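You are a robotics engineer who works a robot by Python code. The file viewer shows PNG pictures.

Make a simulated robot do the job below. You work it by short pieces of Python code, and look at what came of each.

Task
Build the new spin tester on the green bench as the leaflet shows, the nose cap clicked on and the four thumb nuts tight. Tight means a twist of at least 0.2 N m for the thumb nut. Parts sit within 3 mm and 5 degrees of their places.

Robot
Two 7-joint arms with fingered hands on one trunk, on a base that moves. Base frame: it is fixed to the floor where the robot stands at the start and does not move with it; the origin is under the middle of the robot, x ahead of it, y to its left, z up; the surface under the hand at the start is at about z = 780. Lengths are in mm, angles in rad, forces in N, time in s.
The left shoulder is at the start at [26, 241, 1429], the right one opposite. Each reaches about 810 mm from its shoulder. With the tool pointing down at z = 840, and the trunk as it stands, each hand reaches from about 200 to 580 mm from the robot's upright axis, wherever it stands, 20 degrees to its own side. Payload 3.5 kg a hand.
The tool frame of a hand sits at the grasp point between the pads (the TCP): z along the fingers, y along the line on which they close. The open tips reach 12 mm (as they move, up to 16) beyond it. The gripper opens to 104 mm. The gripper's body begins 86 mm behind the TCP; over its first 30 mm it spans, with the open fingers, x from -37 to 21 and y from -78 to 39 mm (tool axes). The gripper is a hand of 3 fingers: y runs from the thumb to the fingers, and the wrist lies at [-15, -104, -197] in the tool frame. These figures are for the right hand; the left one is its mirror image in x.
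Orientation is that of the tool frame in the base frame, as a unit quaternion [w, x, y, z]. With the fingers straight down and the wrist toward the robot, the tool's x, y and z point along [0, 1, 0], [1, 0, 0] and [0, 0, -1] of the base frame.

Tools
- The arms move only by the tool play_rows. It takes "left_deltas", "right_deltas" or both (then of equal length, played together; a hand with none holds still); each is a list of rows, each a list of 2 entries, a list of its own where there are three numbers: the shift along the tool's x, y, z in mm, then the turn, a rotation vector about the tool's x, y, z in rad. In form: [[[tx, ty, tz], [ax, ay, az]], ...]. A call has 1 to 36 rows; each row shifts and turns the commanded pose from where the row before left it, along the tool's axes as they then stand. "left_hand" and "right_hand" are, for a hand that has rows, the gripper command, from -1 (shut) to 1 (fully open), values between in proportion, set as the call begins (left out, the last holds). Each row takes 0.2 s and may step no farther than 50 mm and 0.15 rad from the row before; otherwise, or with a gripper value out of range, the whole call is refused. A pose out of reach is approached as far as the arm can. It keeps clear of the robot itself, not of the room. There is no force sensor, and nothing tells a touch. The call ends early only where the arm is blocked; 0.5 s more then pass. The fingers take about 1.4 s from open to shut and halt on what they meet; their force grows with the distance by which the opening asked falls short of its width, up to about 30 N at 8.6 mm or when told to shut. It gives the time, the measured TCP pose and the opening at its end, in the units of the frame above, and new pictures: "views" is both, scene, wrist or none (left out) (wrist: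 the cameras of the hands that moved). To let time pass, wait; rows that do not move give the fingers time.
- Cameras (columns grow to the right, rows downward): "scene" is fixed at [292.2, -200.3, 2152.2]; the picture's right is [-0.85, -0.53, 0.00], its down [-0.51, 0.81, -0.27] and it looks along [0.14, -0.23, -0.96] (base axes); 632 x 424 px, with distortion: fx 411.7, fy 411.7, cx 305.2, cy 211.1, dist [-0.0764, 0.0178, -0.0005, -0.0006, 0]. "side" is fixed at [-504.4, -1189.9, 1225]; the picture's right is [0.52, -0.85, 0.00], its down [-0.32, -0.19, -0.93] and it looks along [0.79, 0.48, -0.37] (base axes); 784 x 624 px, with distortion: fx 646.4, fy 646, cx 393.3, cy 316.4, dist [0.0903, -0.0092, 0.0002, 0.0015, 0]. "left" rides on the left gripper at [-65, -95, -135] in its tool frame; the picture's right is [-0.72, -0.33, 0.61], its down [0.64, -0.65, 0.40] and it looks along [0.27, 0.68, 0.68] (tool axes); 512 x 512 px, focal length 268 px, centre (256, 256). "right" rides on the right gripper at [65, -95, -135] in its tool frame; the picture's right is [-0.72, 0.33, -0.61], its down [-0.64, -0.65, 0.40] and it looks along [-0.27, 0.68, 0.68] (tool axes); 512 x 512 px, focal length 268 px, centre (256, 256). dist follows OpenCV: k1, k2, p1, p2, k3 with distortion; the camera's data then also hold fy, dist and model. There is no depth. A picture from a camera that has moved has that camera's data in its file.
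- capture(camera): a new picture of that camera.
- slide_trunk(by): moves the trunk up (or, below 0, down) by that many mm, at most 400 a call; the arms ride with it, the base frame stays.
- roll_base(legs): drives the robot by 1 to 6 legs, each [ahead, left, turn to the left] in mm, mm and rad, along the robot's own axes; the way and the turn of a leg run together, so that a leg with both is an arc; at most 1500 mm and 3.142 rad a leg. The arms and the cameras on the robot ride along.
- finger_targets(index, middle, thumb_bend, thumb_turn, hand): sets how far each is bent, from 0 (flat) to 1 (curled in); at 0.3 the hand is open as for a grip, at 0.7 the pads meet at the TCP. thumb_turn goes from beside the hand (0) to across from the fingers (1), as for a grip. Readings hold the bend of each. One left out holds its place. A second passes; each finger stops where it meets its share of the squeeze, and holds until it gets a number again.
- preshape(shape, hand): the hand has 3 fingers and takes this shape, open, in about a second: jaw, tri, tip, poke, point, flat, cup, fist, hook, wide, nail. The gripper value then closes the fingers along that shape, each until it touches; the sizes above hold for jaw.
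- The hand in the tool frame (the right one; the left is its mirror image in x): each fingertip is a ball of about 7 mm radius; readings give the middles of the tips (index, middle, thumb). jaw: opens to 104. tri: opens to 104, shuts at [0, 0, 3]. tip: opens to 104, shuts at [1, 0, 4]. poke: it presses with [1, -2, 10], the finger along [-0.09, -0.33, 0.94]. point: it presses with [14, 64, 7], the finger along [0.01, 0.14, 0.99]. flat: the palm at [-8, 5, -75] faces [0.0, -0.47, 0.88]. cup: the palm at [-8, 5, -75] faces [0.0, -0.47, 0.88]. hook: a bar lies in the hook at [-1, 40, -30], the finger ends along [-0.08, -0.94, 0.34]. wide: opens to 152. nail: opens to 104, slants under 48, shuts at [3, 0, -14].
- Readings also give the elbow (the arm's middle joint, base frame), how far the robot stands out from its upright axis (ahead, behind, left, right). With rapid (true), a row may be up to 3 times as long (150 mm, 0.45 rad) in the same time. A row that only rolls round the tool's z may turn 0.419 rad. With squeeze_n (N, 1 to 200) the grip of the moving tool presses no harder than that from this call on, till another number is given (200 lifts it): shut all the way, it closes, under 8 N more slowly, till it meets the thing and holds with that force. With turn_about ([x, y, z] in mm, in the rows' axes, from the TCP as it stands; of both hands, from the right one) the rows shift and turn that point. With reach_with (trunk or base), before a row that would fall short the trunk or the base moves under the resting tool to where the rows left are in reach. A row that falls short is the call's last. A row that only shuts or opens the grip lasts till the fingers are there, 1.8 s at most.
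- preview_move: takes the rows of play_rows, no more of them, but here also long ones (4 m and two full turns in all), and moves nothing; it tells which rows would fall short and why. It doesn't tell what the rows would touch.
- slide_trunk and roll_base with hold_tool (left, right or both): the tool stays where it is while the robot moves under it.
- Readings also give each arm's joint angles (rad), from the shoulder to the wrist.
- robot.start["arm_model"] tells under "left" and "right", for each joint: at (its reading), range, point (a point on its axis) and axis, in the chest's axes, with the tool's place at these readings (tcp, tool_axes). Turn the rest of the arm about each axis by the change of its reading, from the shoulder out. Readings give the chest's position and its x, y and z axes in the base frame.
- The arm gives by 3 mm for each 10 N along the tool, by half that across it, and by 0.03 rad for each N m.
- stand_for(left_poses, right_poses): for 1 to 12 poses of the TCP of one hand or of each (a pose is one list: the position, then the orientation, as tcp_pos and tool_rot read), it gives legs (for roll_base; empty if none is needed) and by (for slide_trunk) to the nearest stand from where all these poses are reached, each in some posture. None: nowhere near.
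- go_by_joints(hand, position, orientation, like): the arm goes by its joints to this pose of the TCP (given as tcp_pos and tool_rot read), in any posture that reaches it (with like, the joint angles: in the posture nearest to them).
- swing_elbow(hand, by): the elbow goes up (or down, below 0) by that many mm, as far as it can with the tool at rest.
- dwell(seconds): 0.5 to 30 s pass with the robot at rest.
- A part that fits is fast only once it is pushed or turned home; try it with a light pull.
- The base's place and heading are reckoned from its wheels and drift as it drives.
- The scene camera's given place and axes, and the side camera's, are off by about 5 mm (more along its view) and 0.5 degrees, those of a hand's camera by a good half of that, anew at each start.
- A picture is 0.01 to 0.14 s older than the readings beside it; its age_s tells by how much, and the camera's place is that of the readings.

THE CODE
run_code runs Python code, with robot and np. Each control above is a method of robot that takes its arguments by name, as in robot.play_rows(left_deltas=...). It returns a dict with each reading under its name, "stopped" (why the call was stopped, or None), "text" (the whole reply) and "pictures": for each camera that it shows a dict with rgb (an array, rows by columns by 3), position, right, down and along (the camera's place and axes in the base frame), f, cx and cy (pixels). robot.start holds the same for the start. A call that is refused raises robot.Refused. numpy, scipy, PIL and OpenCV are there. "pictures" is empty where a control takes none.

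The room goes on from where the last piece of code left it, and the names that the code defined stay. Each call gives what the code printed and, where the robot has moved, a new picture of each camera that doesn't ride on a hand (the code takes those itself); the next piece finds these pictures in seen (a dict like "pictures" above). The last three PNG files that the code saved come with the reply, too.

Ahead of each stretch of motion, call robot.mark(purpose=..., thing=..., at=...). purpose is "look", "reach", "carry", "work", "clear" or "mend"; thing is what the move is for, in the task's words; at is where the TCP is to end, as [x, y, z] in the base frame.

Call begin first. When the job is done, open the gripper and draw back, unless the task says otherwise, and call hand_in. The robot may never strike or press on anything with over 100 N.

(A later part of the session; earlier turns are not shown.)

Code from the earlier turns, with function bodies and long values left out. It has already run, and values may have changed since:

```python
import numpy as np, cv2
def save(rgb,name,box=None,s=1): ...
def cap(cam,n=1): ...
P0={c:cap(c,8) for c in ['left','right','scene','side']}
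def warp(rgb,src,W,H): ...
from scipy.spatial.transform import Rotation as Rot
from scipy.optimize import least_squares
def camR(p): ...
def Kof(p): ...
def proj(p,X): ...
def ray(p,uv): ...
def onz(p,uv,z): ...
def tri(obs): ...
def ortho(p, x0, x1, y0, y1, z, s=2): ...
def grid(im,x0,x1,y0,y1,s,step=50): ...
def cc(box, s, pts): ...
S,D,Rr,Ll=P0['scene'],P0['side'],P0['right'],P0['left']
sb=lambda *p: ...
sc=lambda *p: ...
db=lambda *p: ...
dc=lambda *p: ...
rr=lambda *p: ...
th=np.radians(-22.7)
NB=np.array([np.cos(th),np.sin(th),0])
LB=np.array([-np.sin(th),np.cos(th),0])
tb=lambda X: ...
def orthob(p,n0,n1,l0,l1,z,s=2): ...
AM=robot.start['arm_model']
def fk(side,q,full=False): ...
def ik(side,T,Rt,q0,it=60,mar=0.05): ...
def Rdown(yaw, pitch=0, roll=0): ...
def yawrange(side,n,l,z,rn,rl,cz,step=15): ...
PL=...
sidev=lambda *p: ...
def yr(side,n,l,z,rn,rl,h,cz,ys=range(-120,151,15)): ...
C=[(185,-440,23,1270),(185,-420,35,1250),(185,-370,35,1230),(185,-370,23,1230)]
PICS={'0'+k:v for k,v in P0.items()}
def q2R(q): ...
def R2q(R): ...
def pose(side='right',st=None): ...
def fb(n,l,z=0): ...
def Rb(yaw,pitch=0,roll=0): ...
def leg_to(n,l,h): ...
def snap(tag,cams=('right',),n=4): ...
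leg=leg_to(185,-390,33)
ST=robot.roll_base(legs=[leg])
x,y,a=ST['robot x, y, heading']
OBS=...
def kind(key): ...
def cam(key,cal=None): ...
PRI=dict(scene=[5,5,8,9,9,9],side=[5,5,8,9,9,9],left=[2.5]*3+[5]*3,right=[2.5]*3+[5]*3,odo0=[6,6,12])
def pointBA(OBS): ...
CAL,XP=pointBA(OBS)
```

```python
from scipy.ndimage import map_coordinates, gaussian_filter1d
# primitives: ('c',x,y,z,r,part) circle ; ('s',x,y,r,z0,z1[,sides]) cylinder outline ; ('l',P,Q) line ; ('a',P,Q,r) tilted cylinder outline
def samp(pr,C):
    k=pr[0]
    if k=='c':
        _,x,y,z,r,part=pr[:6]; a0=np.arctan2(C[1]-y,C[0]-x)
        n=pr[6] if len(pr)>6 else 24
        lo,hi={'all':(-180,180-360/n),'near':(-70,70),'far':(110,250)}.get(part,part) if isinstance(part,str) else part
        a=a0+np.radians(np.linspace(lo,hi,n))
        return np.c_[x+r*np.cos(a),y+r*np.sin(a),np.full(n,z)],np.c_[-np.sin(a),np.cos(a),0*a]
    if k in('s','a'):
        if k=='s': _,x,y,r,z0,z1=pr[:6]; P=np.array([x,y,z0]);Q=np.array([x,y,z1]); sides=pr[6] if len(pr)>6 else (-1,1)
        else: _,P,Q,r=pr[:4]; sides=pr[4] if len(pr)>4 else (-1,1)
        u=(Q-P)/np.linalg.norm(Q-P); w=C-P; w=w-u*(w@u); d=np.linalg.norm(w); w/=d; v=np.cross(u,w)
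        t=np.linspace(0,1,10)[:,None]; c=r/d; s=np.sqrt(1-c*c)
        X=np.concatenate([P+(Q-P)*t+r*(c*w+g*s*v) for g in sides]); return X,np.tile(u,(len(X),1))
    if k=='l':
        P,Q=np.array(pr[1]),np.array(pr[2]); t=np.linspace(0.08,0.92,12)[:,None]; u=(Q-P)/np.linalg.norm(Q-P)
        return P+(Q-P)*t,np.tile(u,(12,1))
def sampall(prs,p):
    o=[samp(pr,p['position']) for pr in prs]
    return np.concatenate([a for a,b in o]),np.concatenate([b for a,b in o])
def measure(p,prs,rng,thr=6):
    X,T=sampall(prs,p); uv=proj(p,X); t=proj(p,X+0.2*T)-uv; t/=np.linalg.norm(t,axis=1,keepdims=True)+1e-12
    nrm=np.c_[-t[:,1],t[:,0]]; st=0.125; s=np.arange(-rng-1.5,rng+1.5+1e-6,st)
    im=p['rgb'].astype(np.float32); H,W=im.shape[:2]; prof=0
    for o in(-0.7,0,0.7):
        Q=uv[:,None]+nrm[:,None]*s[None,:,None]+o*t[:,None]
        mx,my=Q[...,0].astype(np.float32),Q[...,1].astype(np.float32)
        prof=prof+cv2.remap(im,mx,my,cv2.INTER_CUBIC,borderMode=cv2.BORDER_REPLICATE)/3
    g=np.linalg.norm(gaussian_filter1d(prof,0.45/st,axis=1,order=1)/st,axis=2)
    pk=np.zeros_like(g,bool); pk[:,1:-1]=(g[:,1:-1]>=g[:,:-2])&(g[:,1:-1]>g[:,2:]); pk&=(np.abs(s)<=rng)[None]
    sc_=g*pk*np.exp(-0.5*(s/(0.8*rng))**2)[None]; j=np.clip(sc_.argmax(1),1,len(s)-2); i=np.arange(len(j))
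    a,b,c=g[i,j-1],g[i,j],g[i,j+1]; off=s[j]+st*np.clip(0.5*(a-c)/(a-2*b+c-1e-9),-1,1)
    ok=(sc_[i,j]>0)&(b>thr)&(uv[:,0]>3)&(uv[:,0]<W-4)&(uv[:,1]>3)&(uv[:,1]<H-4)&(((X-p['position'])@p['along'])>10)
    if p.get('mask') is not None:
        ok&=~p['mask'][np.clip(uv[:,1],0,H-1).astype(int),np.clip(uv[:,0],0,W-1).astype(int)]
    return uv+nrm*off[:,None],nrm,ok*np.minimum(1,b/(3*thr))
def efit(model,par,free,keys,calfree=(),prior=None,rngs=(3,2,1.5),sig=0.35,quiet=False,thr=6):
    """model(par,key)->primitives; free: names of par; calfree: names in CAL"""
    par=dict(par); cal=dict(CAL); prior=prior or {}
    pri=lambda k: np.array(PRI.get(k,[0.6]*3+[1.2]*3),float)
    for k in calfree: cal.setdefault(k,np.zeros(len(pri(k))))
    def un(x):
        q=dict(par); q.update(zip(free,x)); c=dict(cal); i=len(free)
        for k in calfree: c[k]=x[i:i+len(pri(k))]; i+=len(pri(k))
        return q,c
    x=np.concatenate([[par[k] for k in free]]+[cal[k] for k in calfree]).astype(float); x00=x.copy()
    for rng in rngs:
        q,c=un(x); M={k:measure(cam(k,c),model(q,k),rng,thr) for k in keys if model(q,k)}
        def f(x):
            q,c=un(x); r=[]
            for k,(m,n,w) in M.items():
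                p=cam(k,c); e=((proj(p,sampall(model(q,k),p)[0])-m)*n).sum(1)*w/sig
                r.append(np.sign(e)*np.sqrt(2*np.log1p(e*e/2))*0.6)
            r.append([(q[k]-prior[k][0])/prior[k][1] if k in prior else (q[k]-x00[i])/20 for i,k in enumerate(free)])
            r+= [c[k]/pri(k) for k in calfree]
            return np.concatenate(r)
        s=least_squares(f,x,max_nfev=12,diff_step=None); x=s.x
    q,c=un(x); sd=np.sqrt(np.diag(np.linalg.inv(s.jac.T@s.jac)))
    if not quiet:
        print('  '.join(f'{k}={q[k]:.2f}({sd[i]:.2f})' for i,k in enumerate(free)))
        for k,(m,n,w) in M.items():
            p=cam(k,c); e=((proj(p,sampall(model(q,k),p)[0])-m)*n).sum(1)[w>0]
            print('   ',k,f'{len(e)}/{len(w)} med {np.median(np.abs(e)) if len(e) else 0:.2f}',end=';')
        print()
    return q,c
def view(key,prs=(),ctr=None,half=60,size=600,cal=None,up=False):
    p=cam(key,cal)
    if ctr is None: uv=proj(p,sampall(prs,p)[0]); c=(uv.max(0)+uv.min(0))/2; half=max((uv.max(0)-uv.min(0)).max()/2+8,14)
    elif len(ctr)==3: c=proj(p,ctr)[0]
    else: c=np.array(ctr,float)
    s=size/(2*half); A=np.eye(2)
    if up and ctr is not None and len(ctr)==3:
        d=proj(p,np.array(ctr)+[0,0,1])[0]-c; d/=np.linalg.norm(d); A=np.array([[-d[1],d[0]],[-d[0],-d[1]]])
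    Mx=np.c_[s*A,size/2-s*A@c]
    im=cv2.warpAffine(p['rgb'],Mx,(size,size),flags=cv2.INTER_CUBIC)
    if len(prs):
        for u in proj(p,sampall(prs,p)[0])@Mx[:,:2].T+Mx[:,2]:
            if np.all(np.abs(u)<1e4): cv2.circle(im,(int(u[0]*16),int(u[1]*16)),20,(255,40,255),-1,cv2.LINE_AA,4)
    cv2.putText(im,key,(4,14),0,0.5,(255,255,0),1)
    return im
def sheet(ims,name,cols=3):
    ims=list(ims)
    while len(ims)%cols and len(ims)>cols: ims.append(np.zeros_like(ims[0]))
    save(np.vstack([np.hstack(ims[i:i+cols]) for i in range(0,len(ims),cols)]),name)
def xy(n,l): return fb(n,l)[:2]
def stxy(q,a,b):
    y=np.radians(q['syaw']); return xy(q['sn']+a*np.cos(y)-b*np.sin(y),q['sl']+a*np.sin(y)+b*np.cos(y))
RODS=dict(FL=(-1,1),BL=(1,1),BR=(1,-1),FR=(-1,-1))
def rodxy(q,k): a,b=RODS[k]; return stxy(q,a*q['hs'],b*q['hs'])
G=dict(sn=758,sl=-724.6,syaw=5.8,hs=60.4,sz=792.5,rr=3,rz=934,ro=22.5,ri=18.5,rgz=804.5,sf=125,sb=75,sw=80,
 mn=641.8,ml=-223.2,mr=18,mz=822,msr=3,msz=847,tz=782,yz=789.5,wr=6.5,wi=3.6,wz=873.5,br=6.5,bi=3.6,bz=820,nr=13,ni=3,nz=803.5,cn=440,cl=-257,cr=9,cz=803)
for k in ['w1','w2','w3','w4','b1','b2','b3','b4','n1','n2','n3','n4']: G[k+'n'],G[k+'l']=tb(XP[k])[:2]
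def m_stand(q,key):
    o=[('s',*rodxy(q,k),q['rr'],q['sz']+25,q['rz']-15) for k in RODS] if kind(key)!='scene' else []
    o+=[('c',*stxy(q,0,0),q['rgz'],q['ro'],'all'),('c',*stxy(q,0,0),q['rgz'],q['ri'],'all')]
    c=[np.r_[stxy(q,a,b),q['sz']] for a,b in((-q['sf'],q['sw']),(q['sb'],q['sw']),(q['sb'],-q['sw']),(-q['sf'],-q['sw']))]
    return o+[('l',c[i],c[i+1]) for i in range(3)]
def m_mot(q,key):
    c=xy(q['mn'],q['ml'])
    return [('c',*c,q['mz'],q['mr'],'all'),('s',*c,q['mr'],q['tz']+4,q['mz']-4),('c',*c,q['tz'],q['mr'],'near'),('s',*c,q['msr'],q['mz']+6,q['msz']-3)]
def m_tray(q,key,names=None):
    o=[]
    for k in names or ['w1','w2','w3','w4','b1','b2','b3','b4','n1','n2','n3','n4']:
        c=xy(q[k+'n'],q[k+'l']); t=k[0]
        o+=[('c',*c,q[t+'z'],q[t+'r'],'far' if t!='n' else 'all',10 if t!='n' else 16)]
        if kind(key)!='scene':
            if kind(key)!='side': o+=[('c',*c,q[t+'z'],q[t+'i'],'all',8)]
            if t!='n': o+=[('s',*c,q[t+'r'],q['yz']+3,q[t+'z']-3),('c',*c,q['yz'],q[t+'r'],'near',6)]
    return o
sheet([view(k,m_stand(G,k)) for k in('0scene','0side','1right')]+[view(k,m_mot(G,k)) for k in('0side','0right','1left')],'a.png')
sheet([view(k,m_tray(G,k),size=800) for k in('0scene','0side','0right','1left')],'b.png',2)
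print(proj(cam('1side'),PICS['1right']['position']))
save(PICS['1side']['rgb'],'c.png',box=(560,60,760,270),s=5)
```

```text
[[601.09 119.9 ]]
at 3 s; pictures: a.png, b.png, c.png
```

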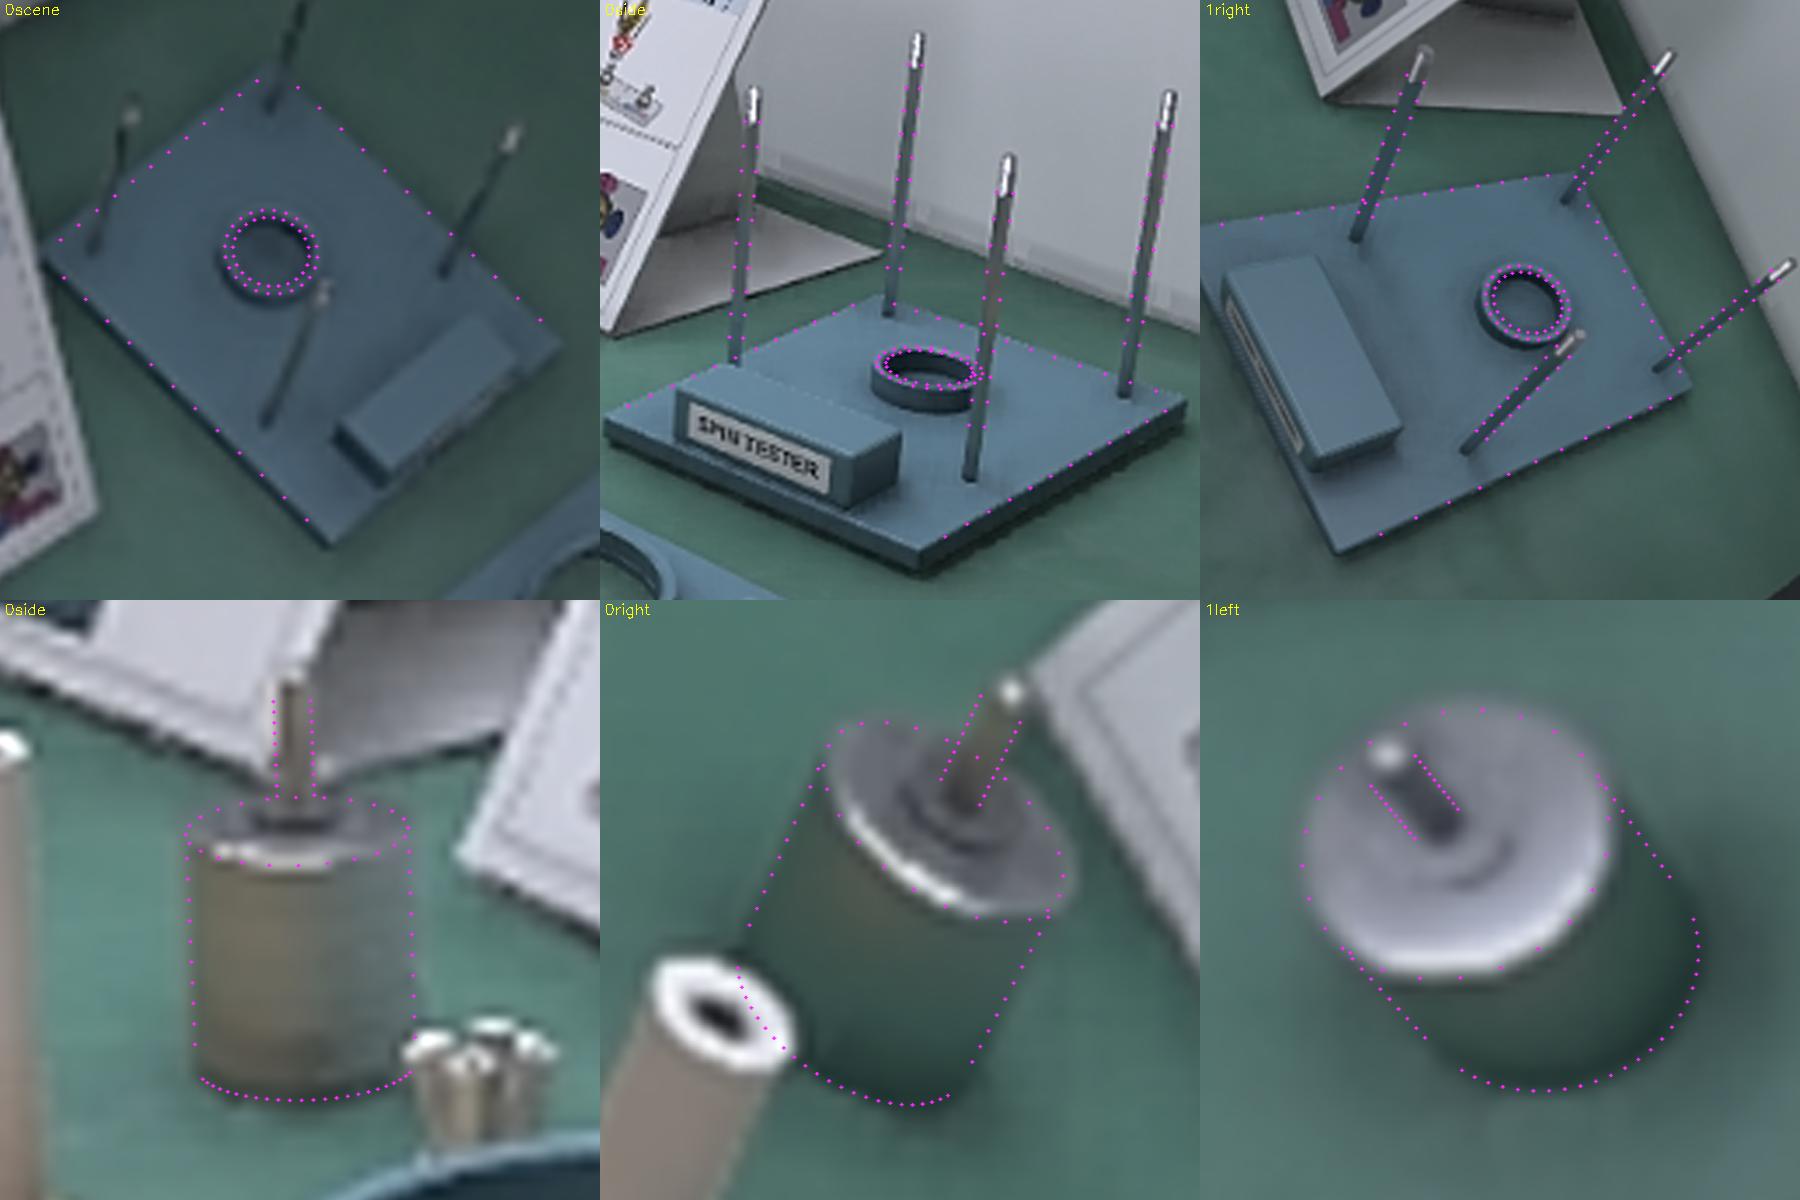

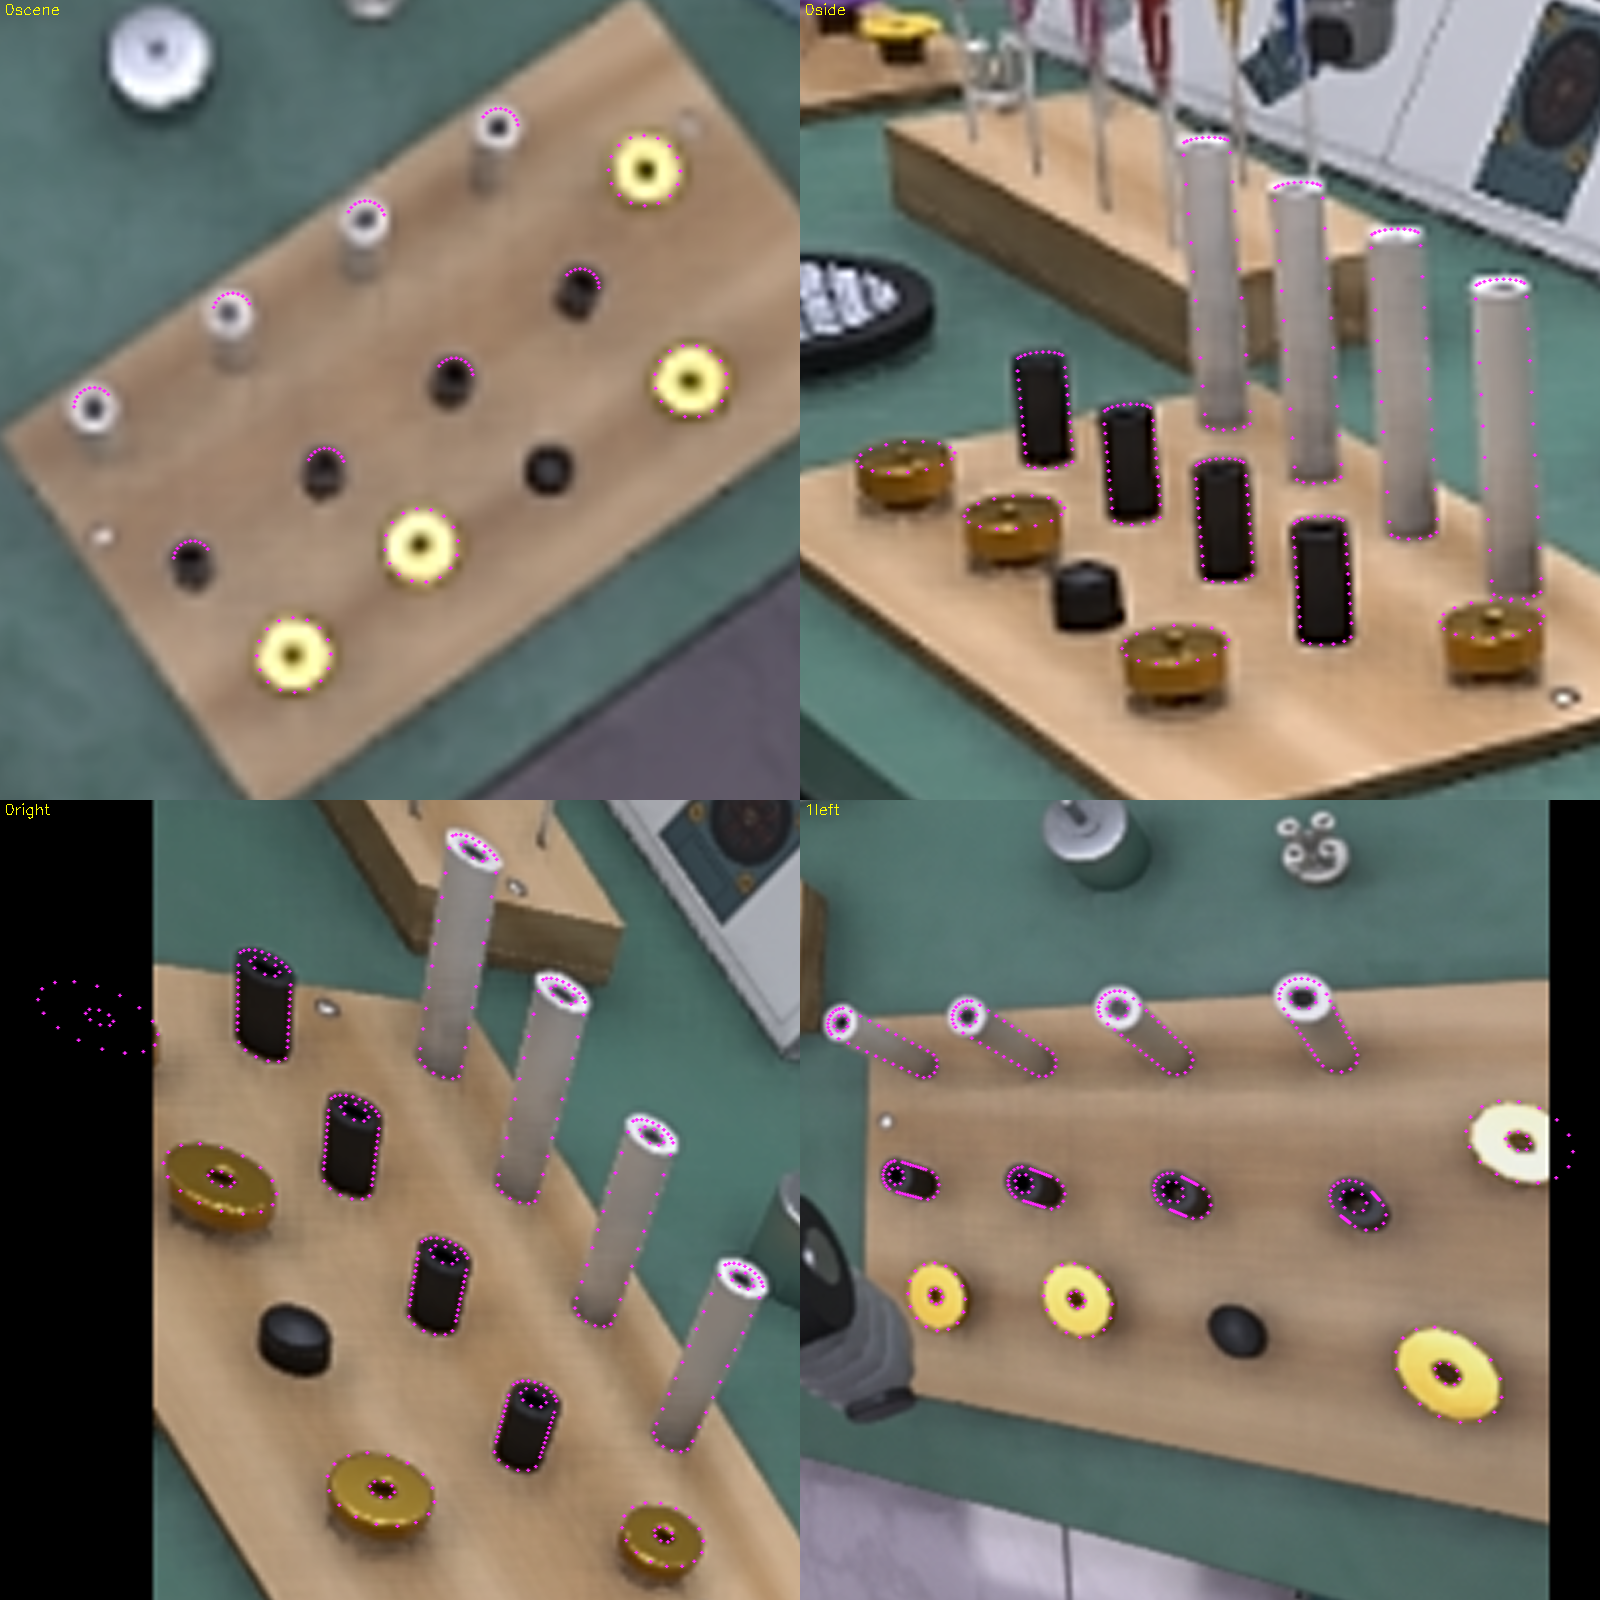

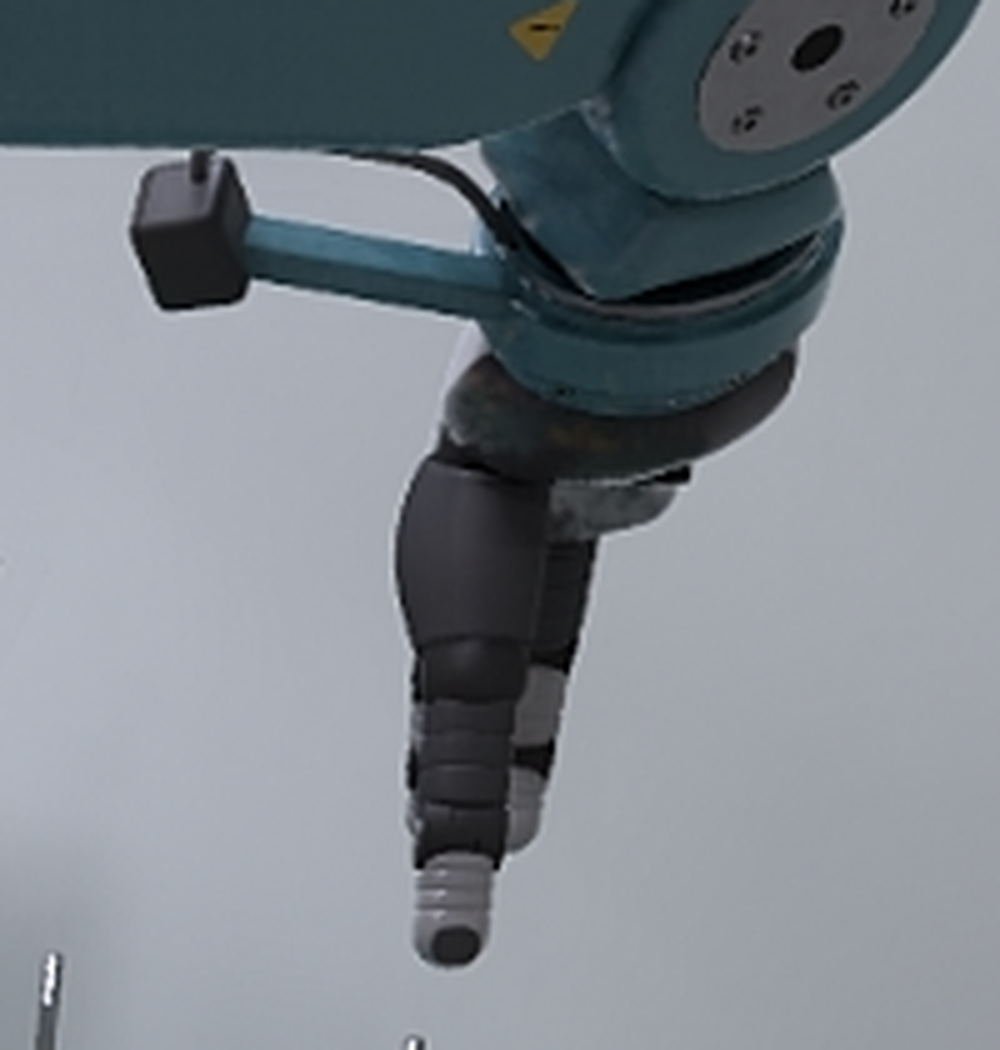

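```python
G['sf']=138
m_all=lambda q,k: (m_stand(q,k) if k in('0scene','0side','1right') else [])+((m_mot(q,k)+m_tray(q,k)) if k in('0scene','0side','0right','1left') else [])
free=[k for k in G if k not in('rz','msz','cn','cl','cr','cz')]
G1,C1=efit(m_all,G,free,['0scene','0side','1right','0right','1left'],calfree=['scene','side','left','right','odo0'],rngs=(2,1.5,1.2))
for k in PRI: print(k,C1[k])
```

```text
sn=757.87(2.16)  sl=-726.09(1.93)  syaw=5.71(0.16)  hs=60.19(0.28)  sz=795.19(2.41)  rr=2.89(0.07)  ro=19.98(0.20)  ri=19.95(0.19)  rgz=805.97(2.39)  sf=138.32(20.00)  sb=79.41(0.55)  sw=79.75(0.38)  mn=643.25(2.04)  ml=-225.99(2.18)  mr=18.33(0.14)  mz=823.36(2.30)  msr=2.86(0.14)  tz=780.92(2.41)  yz=789.57(2.33)  wr=7.53(0.07)  wi=3.28(0.13)  wz=873.96(2.11)  br=7.22(0.05)  bi=3.55(0.12)  bz=818.94(2.25)  nr=12.37(0.09)  ni=3.10(0.11)  nz=803.20(2.27)  w1n=543.67(2.05)  w1l=-132.44(2.39)  w2n=543.42(1.97)  w2l=-188.61(2.22)  w3n=543.11(1.90)  w3l=-244.65(2.07)  w4n=543.08(1.83)  w4l=-300.83(1.94)  b1n=488.59(2.04)  b1l=-131.98(2.39)  b2n=488.30(1.96)  b2l=-188.21(2.22)  b3n=488.03(1.89)  b3l=-244.39(2.07)  b4n=487.76(1.83)  b4l=-300.55(1.95)  n1n=442.34(2.04)  n1l=-143.43(2.37)  n2n=447.56(1.95)  n2l=-201.69(2.19)  n3n=438.97(1.83)  n3l=-314.56(1.93)  n4n=509.89(1.80)  n4l=-347.80(1.87)
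    0scene 315/316 med 0.23;    0side 589/604 med 0.14;    1right 157/164 med 0.09;    0right 503/536 med 0.16;    1left 520/536 med 0.16;
scene [ 1.6  -2.99  7.26  3.05 -4.   -4.29]
side [-1.21 -0.36 -7.39  2.74 -8.29 -1.94]
left [-1.12  0.17  2.73  2.42  1.1   2.47]
right [ 0.52  0.43 -1.71 -1.73 -1.71  6.81]
odo0 [-1.18 -1.71 -8.69]
at 3 s; pictures: none, as the robot has not moved
```

```python
G=G1; CAL=C1; G['ro']=22.5; G['ri']=18.8
from scipy.spatial.transform import Slerp
CMD={s_:pose(s_) for s_ in('left','right')}
LOG=[]
def path(p0,R0,wps,step=42,astep=0.13,rnd=45,n=None,ease=True):
    """wps: list of (pos,R or None); rounded corners, eased ends -> list of poses"""
    P=[np.array(p0,float)];Rs=[R0]
    for p,R in wps: P.append(np.array(p,float)); Rs.append(Rs[-1] if R is None else R)
    sl=Slerp(np.arange(len(P)),Rot.from_matrix(np.array(Rs)))
    lin=lambda u:(lambda i:P[i]+(P[i+1]-P[i])*(u-i))(min(int(u),len(P)-2))
    U=np.linspace(0,len(P)-1,200*(len(P)-1)+1); X=np.array([lin(u) for u in U])
    for i in range(1,len(P)-1):
        la,lb=np.linalg.norm(P[i]-P[i-1]),np.linalg.norm(P[i+1]-P[i])
        if min(la,lb)<1e-3: continue
        a=min(rnd/la,0.5);b=min(rnd/lb,0.5); A,B=lin(i-a),lin(i+b)
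        for j in np.where((U>i-a)&(U<i+b))[0]:
            t=(U[j]-(i-a))/a*0.5 if U[j]<i else 0.5+(U[j]-i)/b*0.5
            X[j]=(1-t)**2*A+2*t*(1-t)*P[i]+t*t*B
    RR=sl(U); da=(RR[:-1].inv()*RR[1:]).magnitude(); dp=np.linalg.norm(np.diff(X,axis=0),axis=1)
    s=np.r_[0,np.cumsum(np.maximum(dp/step,da/astep)+1e-9)]
    if n is None: n=max(1,int(np.ceil(s[-1]+(1.6 if ease and s[-1]>1 else 0)-1e-6)))
    w=np.ones(n)
    if ease and n>=3:
        w[0]=0.5; w[-1]=0.35
        if n>=5: w[-2]=0.75
    u=np.interp(np.cumsum(w)/w.sum()*s[-1],s,U)
    return [(np.array([np.interp(v,U,X[:,k]) for k in range(3)]),sl(min(v,U[-1])).as_matrix()) for v in u]
def rows_of(p0,R0,ps):
    o=[]
    for p,R in ps:
        o.append([(R0.T@(p-p0)).tolist(),Rot.from_matrix(R0.T@R).as_rotvec().tolist()]); p0,R0=p,R
    return o
def gv(w): return float(np.clip(2*w/104-1,-1,1))
def report(side='right'):
    p,R=pose(side); cp,cR=CMD[side]
    e=Rot.from_matrix(R@cR.T).as_rotvec()
    y=np.degrees(np.arctan2(R[1,1],R[0,1])-th)
    print(f"{side} t={ST['clock']} at {tb(p)} yaw {y:.1f} meas-cmd {tb(p-cp)} rot {tb(e)*1000} w={ST[side+'_width']} q={ST[side+'_joint angles']} chest z {ST['chest position'][2]} stopped={ST['stopped']}")
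def play(ps,side='right',grip=None,other=None,ogrip=None,quiet=False,**kw):
    global ST
    os_='left' if side=='right' else 'right'
    for i in range(0,len(ps),36):
        a={side+'_deltas':rows_of(*CMD[side],ps[i:i+36])}
        if grip is not None: a[side+'_hand']=grip
        if other is not None:
            a[os_+'_deltas']=rows_of(*CMD[os_],other[i:i+36])
            if ogrip is not None: a[os_+'_hand']=ogrip
        ST=robot.play_rows(**a,**kw)
        CMD[side]=ps[i:i+36][-1]
        if other is not None: CMD[os_]=other[i:i+36][-1]
        LOG.append((side,CMD[side],{k:v for k,v in ST.items() if k!='pictures'}))
        if ST['stopped']: print(ST['text']); break
    if not quiet:
        report(side)
        if other is not None: report(os_)
    return not ST['stopped']
def prev(ps,side='right'):
    return robot.preview_move(**{side+'_deltas':rows_of(*CMD[side],ps[:36])})['text']
def go(wps,side='right',grip=None,step=42,astep=0.13,rnd=45,n=None,ease=True,**kw):
    return play(path(*CMD[side],wps,step,astep,rnd,n,ease),side,grip,**kw)
def mark(purpose,thing,at): robot.mark(purpose=purpose,thing=thing,at=[float(v) for v in at])
pr=path(*CMD['right'],[(fb(640,-600,1085),None),(fb(G['mn'],G['ml'],1110),Rb(45))],rnd=150)
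pl=path(*CMD['left'],[(fb(215,20,1160),Rb(52))],n=len(pr))
print(len(pr)); print(prev(pr)); print(prev(pl,'left'))
```

```text
18
every row is in reach
right fingertips at the last pose, as now bent (base frame): [[558.0, -431.0, 1107.0], [565.0, -447.0, 1106.0], [452.0, -481.0, 1108.0]]
left hand would fall short: row 8, 9, 10, 11, 12, 13, 14, 15, 16, 17, 18 (row 8: joint 4, 6 at its end (1 is at the shoulder); short by 8.0 mm and 0.0 rad; the last pose is in reach with the trunk moved by 150.0 mm; with reach_with the robot looks for a place from which the rows are in reach)
left fingertips at the last pose, as now bent (base frame): [[260.0, -42.0, 1155.0], [253.0, -27.0, 1154.0], [155.0, -94.0, 1156.0]]
at 3 s; pictures: scene, side
```

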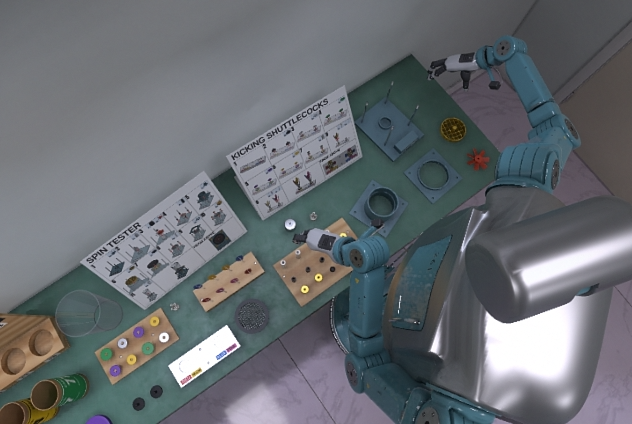

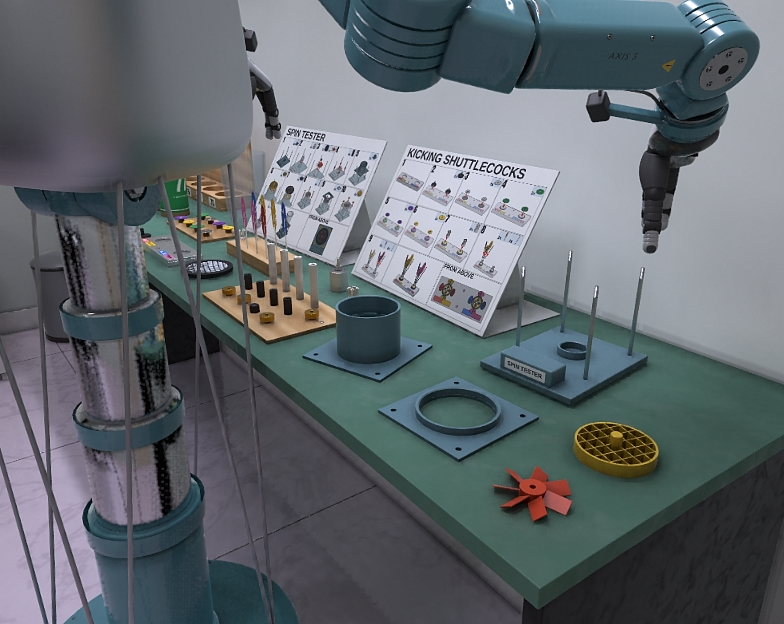

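```python
pl=path(*CMD['left'],[(fb(420,0,1090),None),(fb(220,110,1040),Rb(62))],n=len(pr),rnd=150)
t=prev(pl,'left'); print(t)
if 'every row' in t:
    mark('reach','motor',pr[-1][0])
    ok=play(pr,grip=gv(66),other=pl)
    snap('2',('right','side','scene'))
    if ok:
        mark('reach','motor',pr[-1][0]-[0,0,190])
        ST=robot.slide_trunk(by=-190); print(ST['text'])
        for s_ in CMD: CMD[s_]=(CMD[s_][0]-[0,0,190],CMD[s_][1]); report(s_)
        snap('3',('right','side','scene'))
        sheet([cv2.resize(PICS[k]['rgb'],None,fx=1.8,fy=1.8,interpolation=cv2.INTER_CUBIC) for k in('2right','3right')],'a.png',2)
```

```text
every row is in reach
left fingertips at the last pose, as now bent (base frame): [[294.0, 48.0, 1036.0], [285.0, 62.0, 1035.0], [200.0, -21.0, 1037.0]]
right t=8.1 at [ 647.02 -227.   1108.1 ] yaw 44.9 meas-cmd [ 3.77 -1.01 -1.9 ] rot [ 3.92 -0.77 -2.18] w=68.3 q=[0.471, 0.216, -0.513, 1.894, 0.209, -1.557, 0.379] chest z 1429.6 stopped=None
left t=8.1 at [ 220.94  109.55 1038.7 ] yaw 61.9 meas-cmd [ 0.94 -0.45 -1.3 ] rot [-4.    0.18 -2.15] w=103.4 q=[-0.552, 0.768, 0.166, 2.306, 0.215, -1.265, 0.967] chest z 1429.6 stopped=None
clock: 11.0
left_tcp_pos: [245.3, 15.9, 848.7]
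left_tool_rot: [0.0, 0.429, 0.903, -0.002]
left_width: 103.4
left_shape: jaw
left_bend: [0.3, 0.3, 0.3, 0.97]
left_fingertips: [[-6.4, 58.4, 3.7], [12.2, 59.5, 3.3], [-0.6, -58.6, 1.9]]
left_joint angles: [-0.51, 0.429, 0.346, 2.377, 0.197, -1.283, 0.616]
left_elbow: [-119.0, -73.9, 1001.2]
right_tcp_pos: [506.6, -459.4, 921.6]
right_tool_rot: [0.0, 0.558, 0.83, 0.002]
right_width: 68.3
right_shape: jaw
right_bend: [0.44, 0.45, 0.44, 1.0]
right_fingertips: [[5.1, 39.5, 4.7], [-10.3, 40.0, 3.9], [-0.5, -40.1, 3.0]]
right_joint angles: [0.45, 0.18, -0.468, 2.033, 0.145, -1.63, 0.339]
right_elbow: [248.3, -677.7, 971.0]
trunk travel left (down, up): [-334.0, 420.0]
robot x, y, heading: [19.7, -431.9, 0.169]
stands out: [548.0, 240.0, 458.0, 345.0]
chest position: [56.0, -425.3, 1241.5]
chest axes: [[0.981, 0.1654, -0.1011], [-0.1663, 0.9861, 0.0001], [0.0997, 0.0167, 0.9949]]
left t=11.0 at [220.16 109.33 848.7 ] yaw 61.9 meas-cmd [ 0.16 -0.67 -1.3 ] rot [-4.    0.18 -2.15] w=103.4 q=[-0.51, 0.429, 0.346, 2.377, 0.197, -1.283, 0.616] chest z 1241.5 stopped=None
right t=11.0 at [ 644.64 -228.31  921.6 ] yaw 44.9 meas-cmd [ 1.39 -2.32  1.6 ] rot [ 3.92 -0.77 -2.18] w=68.3 q=[0.45, 0.18, -0.468, 2.033, 0.145, -1.63, 0.339] chest z 1241.5 stopped=None
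at 11 s; pictures: scene, side, a.png
```

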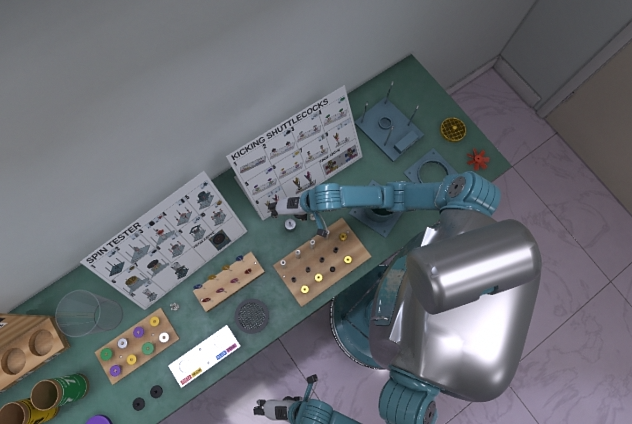

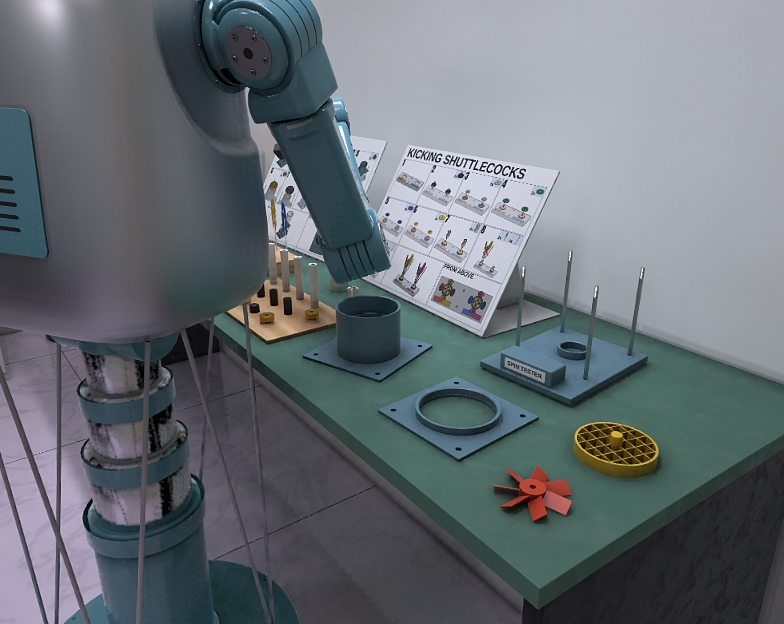

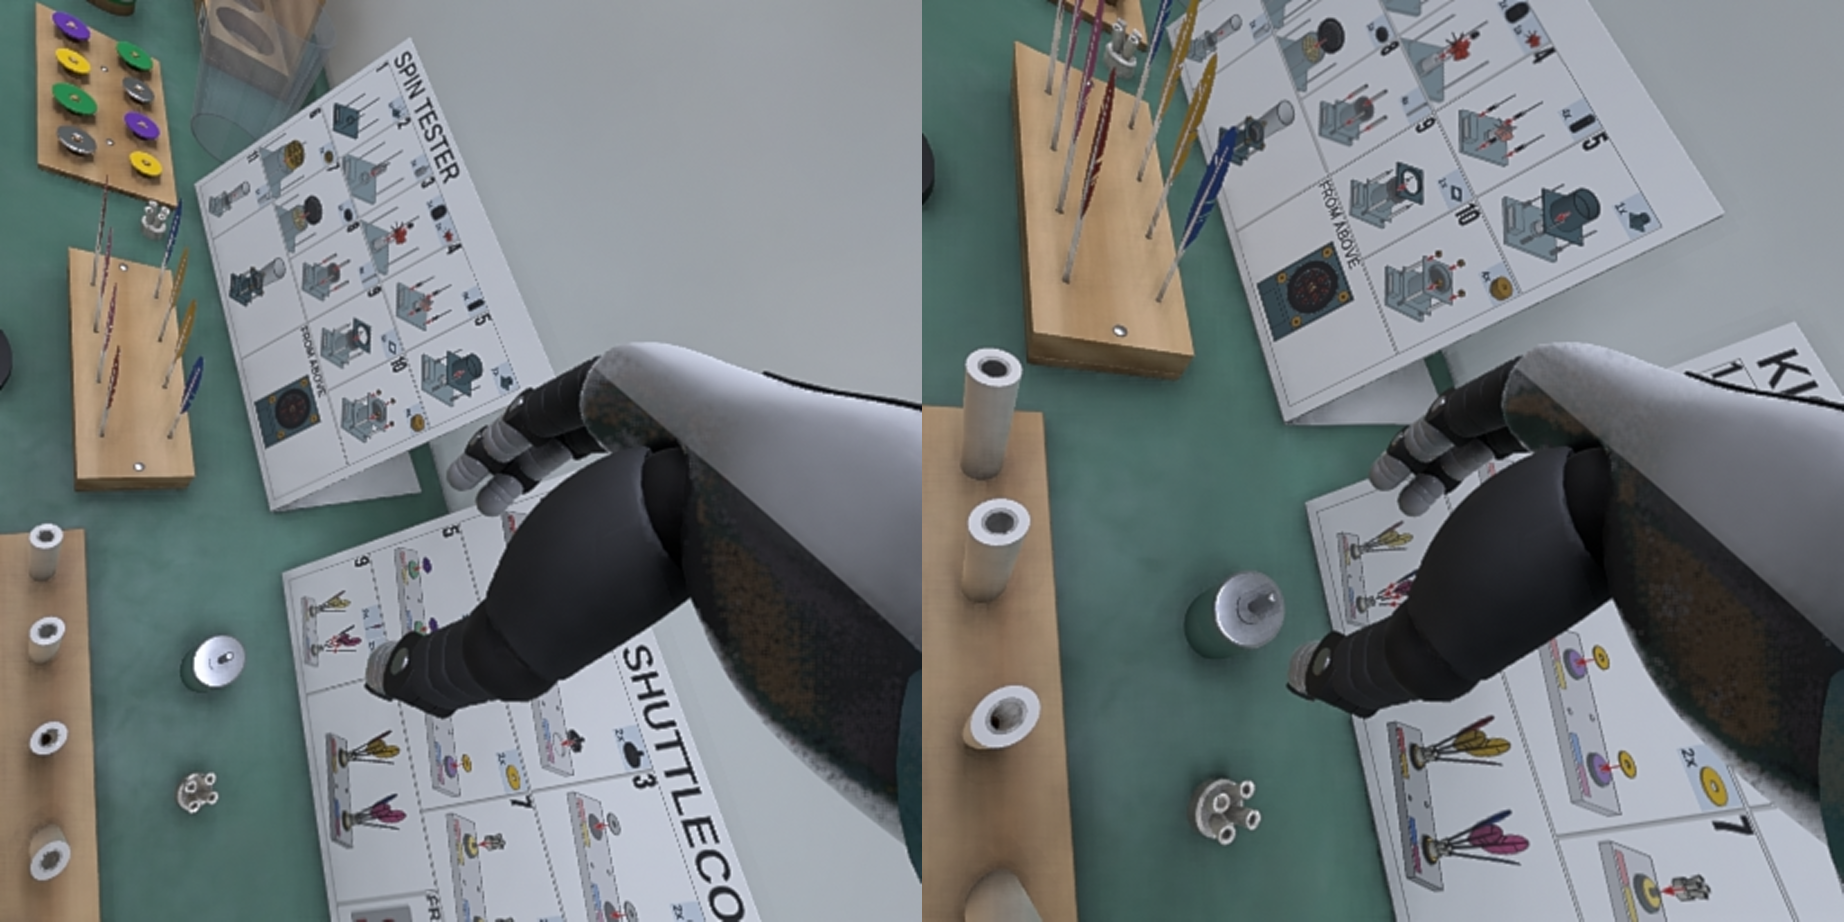

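```python
src=np.float32([[411,38],[566,402],[272,511],[195,185]])/1.8
save(warp(PICS['2right']['rgb'],src,1500,1000),'a.png')
# same plane from the nearer picture
cs=[tri([(cam('2right'),src[i]),(cam('0left'),uv)])[0] for i,uv in ((0,rr(371,237)[0:2]),(2,rr(901,245)),(3,rr(523,455)))]
cs=[cs[0],cs[0]+cs[1]-cs[2],cs[1],cs[2]]; print([tb(c) for c in cs])
save(warp(PICS['3right']['rgb'],proj(cam('3right'),cs),1500,1000),'b.png')
def tips(key):
    p=PICS[key]; c=kind(key); T,R=p['tool']; return [T+R@np.array(t) for t in p['st'][c+'_fingertips']]
for k in('1right','2right','3right'):
    p=PICS[k]; T,R=p['tool']; print(R.T@(p['position']-T), Rot.from_matrix(camR(p)@R@(camR(PICS['0right'])@PICS['0right']['tool'][1]).T).as_rotvec()*1000)
sheet([view(k,m_tray(G,k,['w1','w2','w3','w4'])+m_mot(G,k),ctr=(130,360),half=150,size=900) for k in('2right','3right')],'c.png',2)
```

```text
[array([ 842.14,  326.12, 1045.84]), array([ 867.38,  -94.51, 1045.07]), array([ 717.43, -102.52,  785.7 ]), array([692.19, 318.11, 786.47])]
[  63.37  -94.69 -134.24] [ 1.49 -1.01 -2.8 ]
[  64.34  -94.4  -135.27] [ 1.45  0.64 -2.89]
[  64.23  -94.66 -135.17] [-1.57 -0.63 -3.31]
at 11 s; pictures: a.png, b.png, c.png
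```

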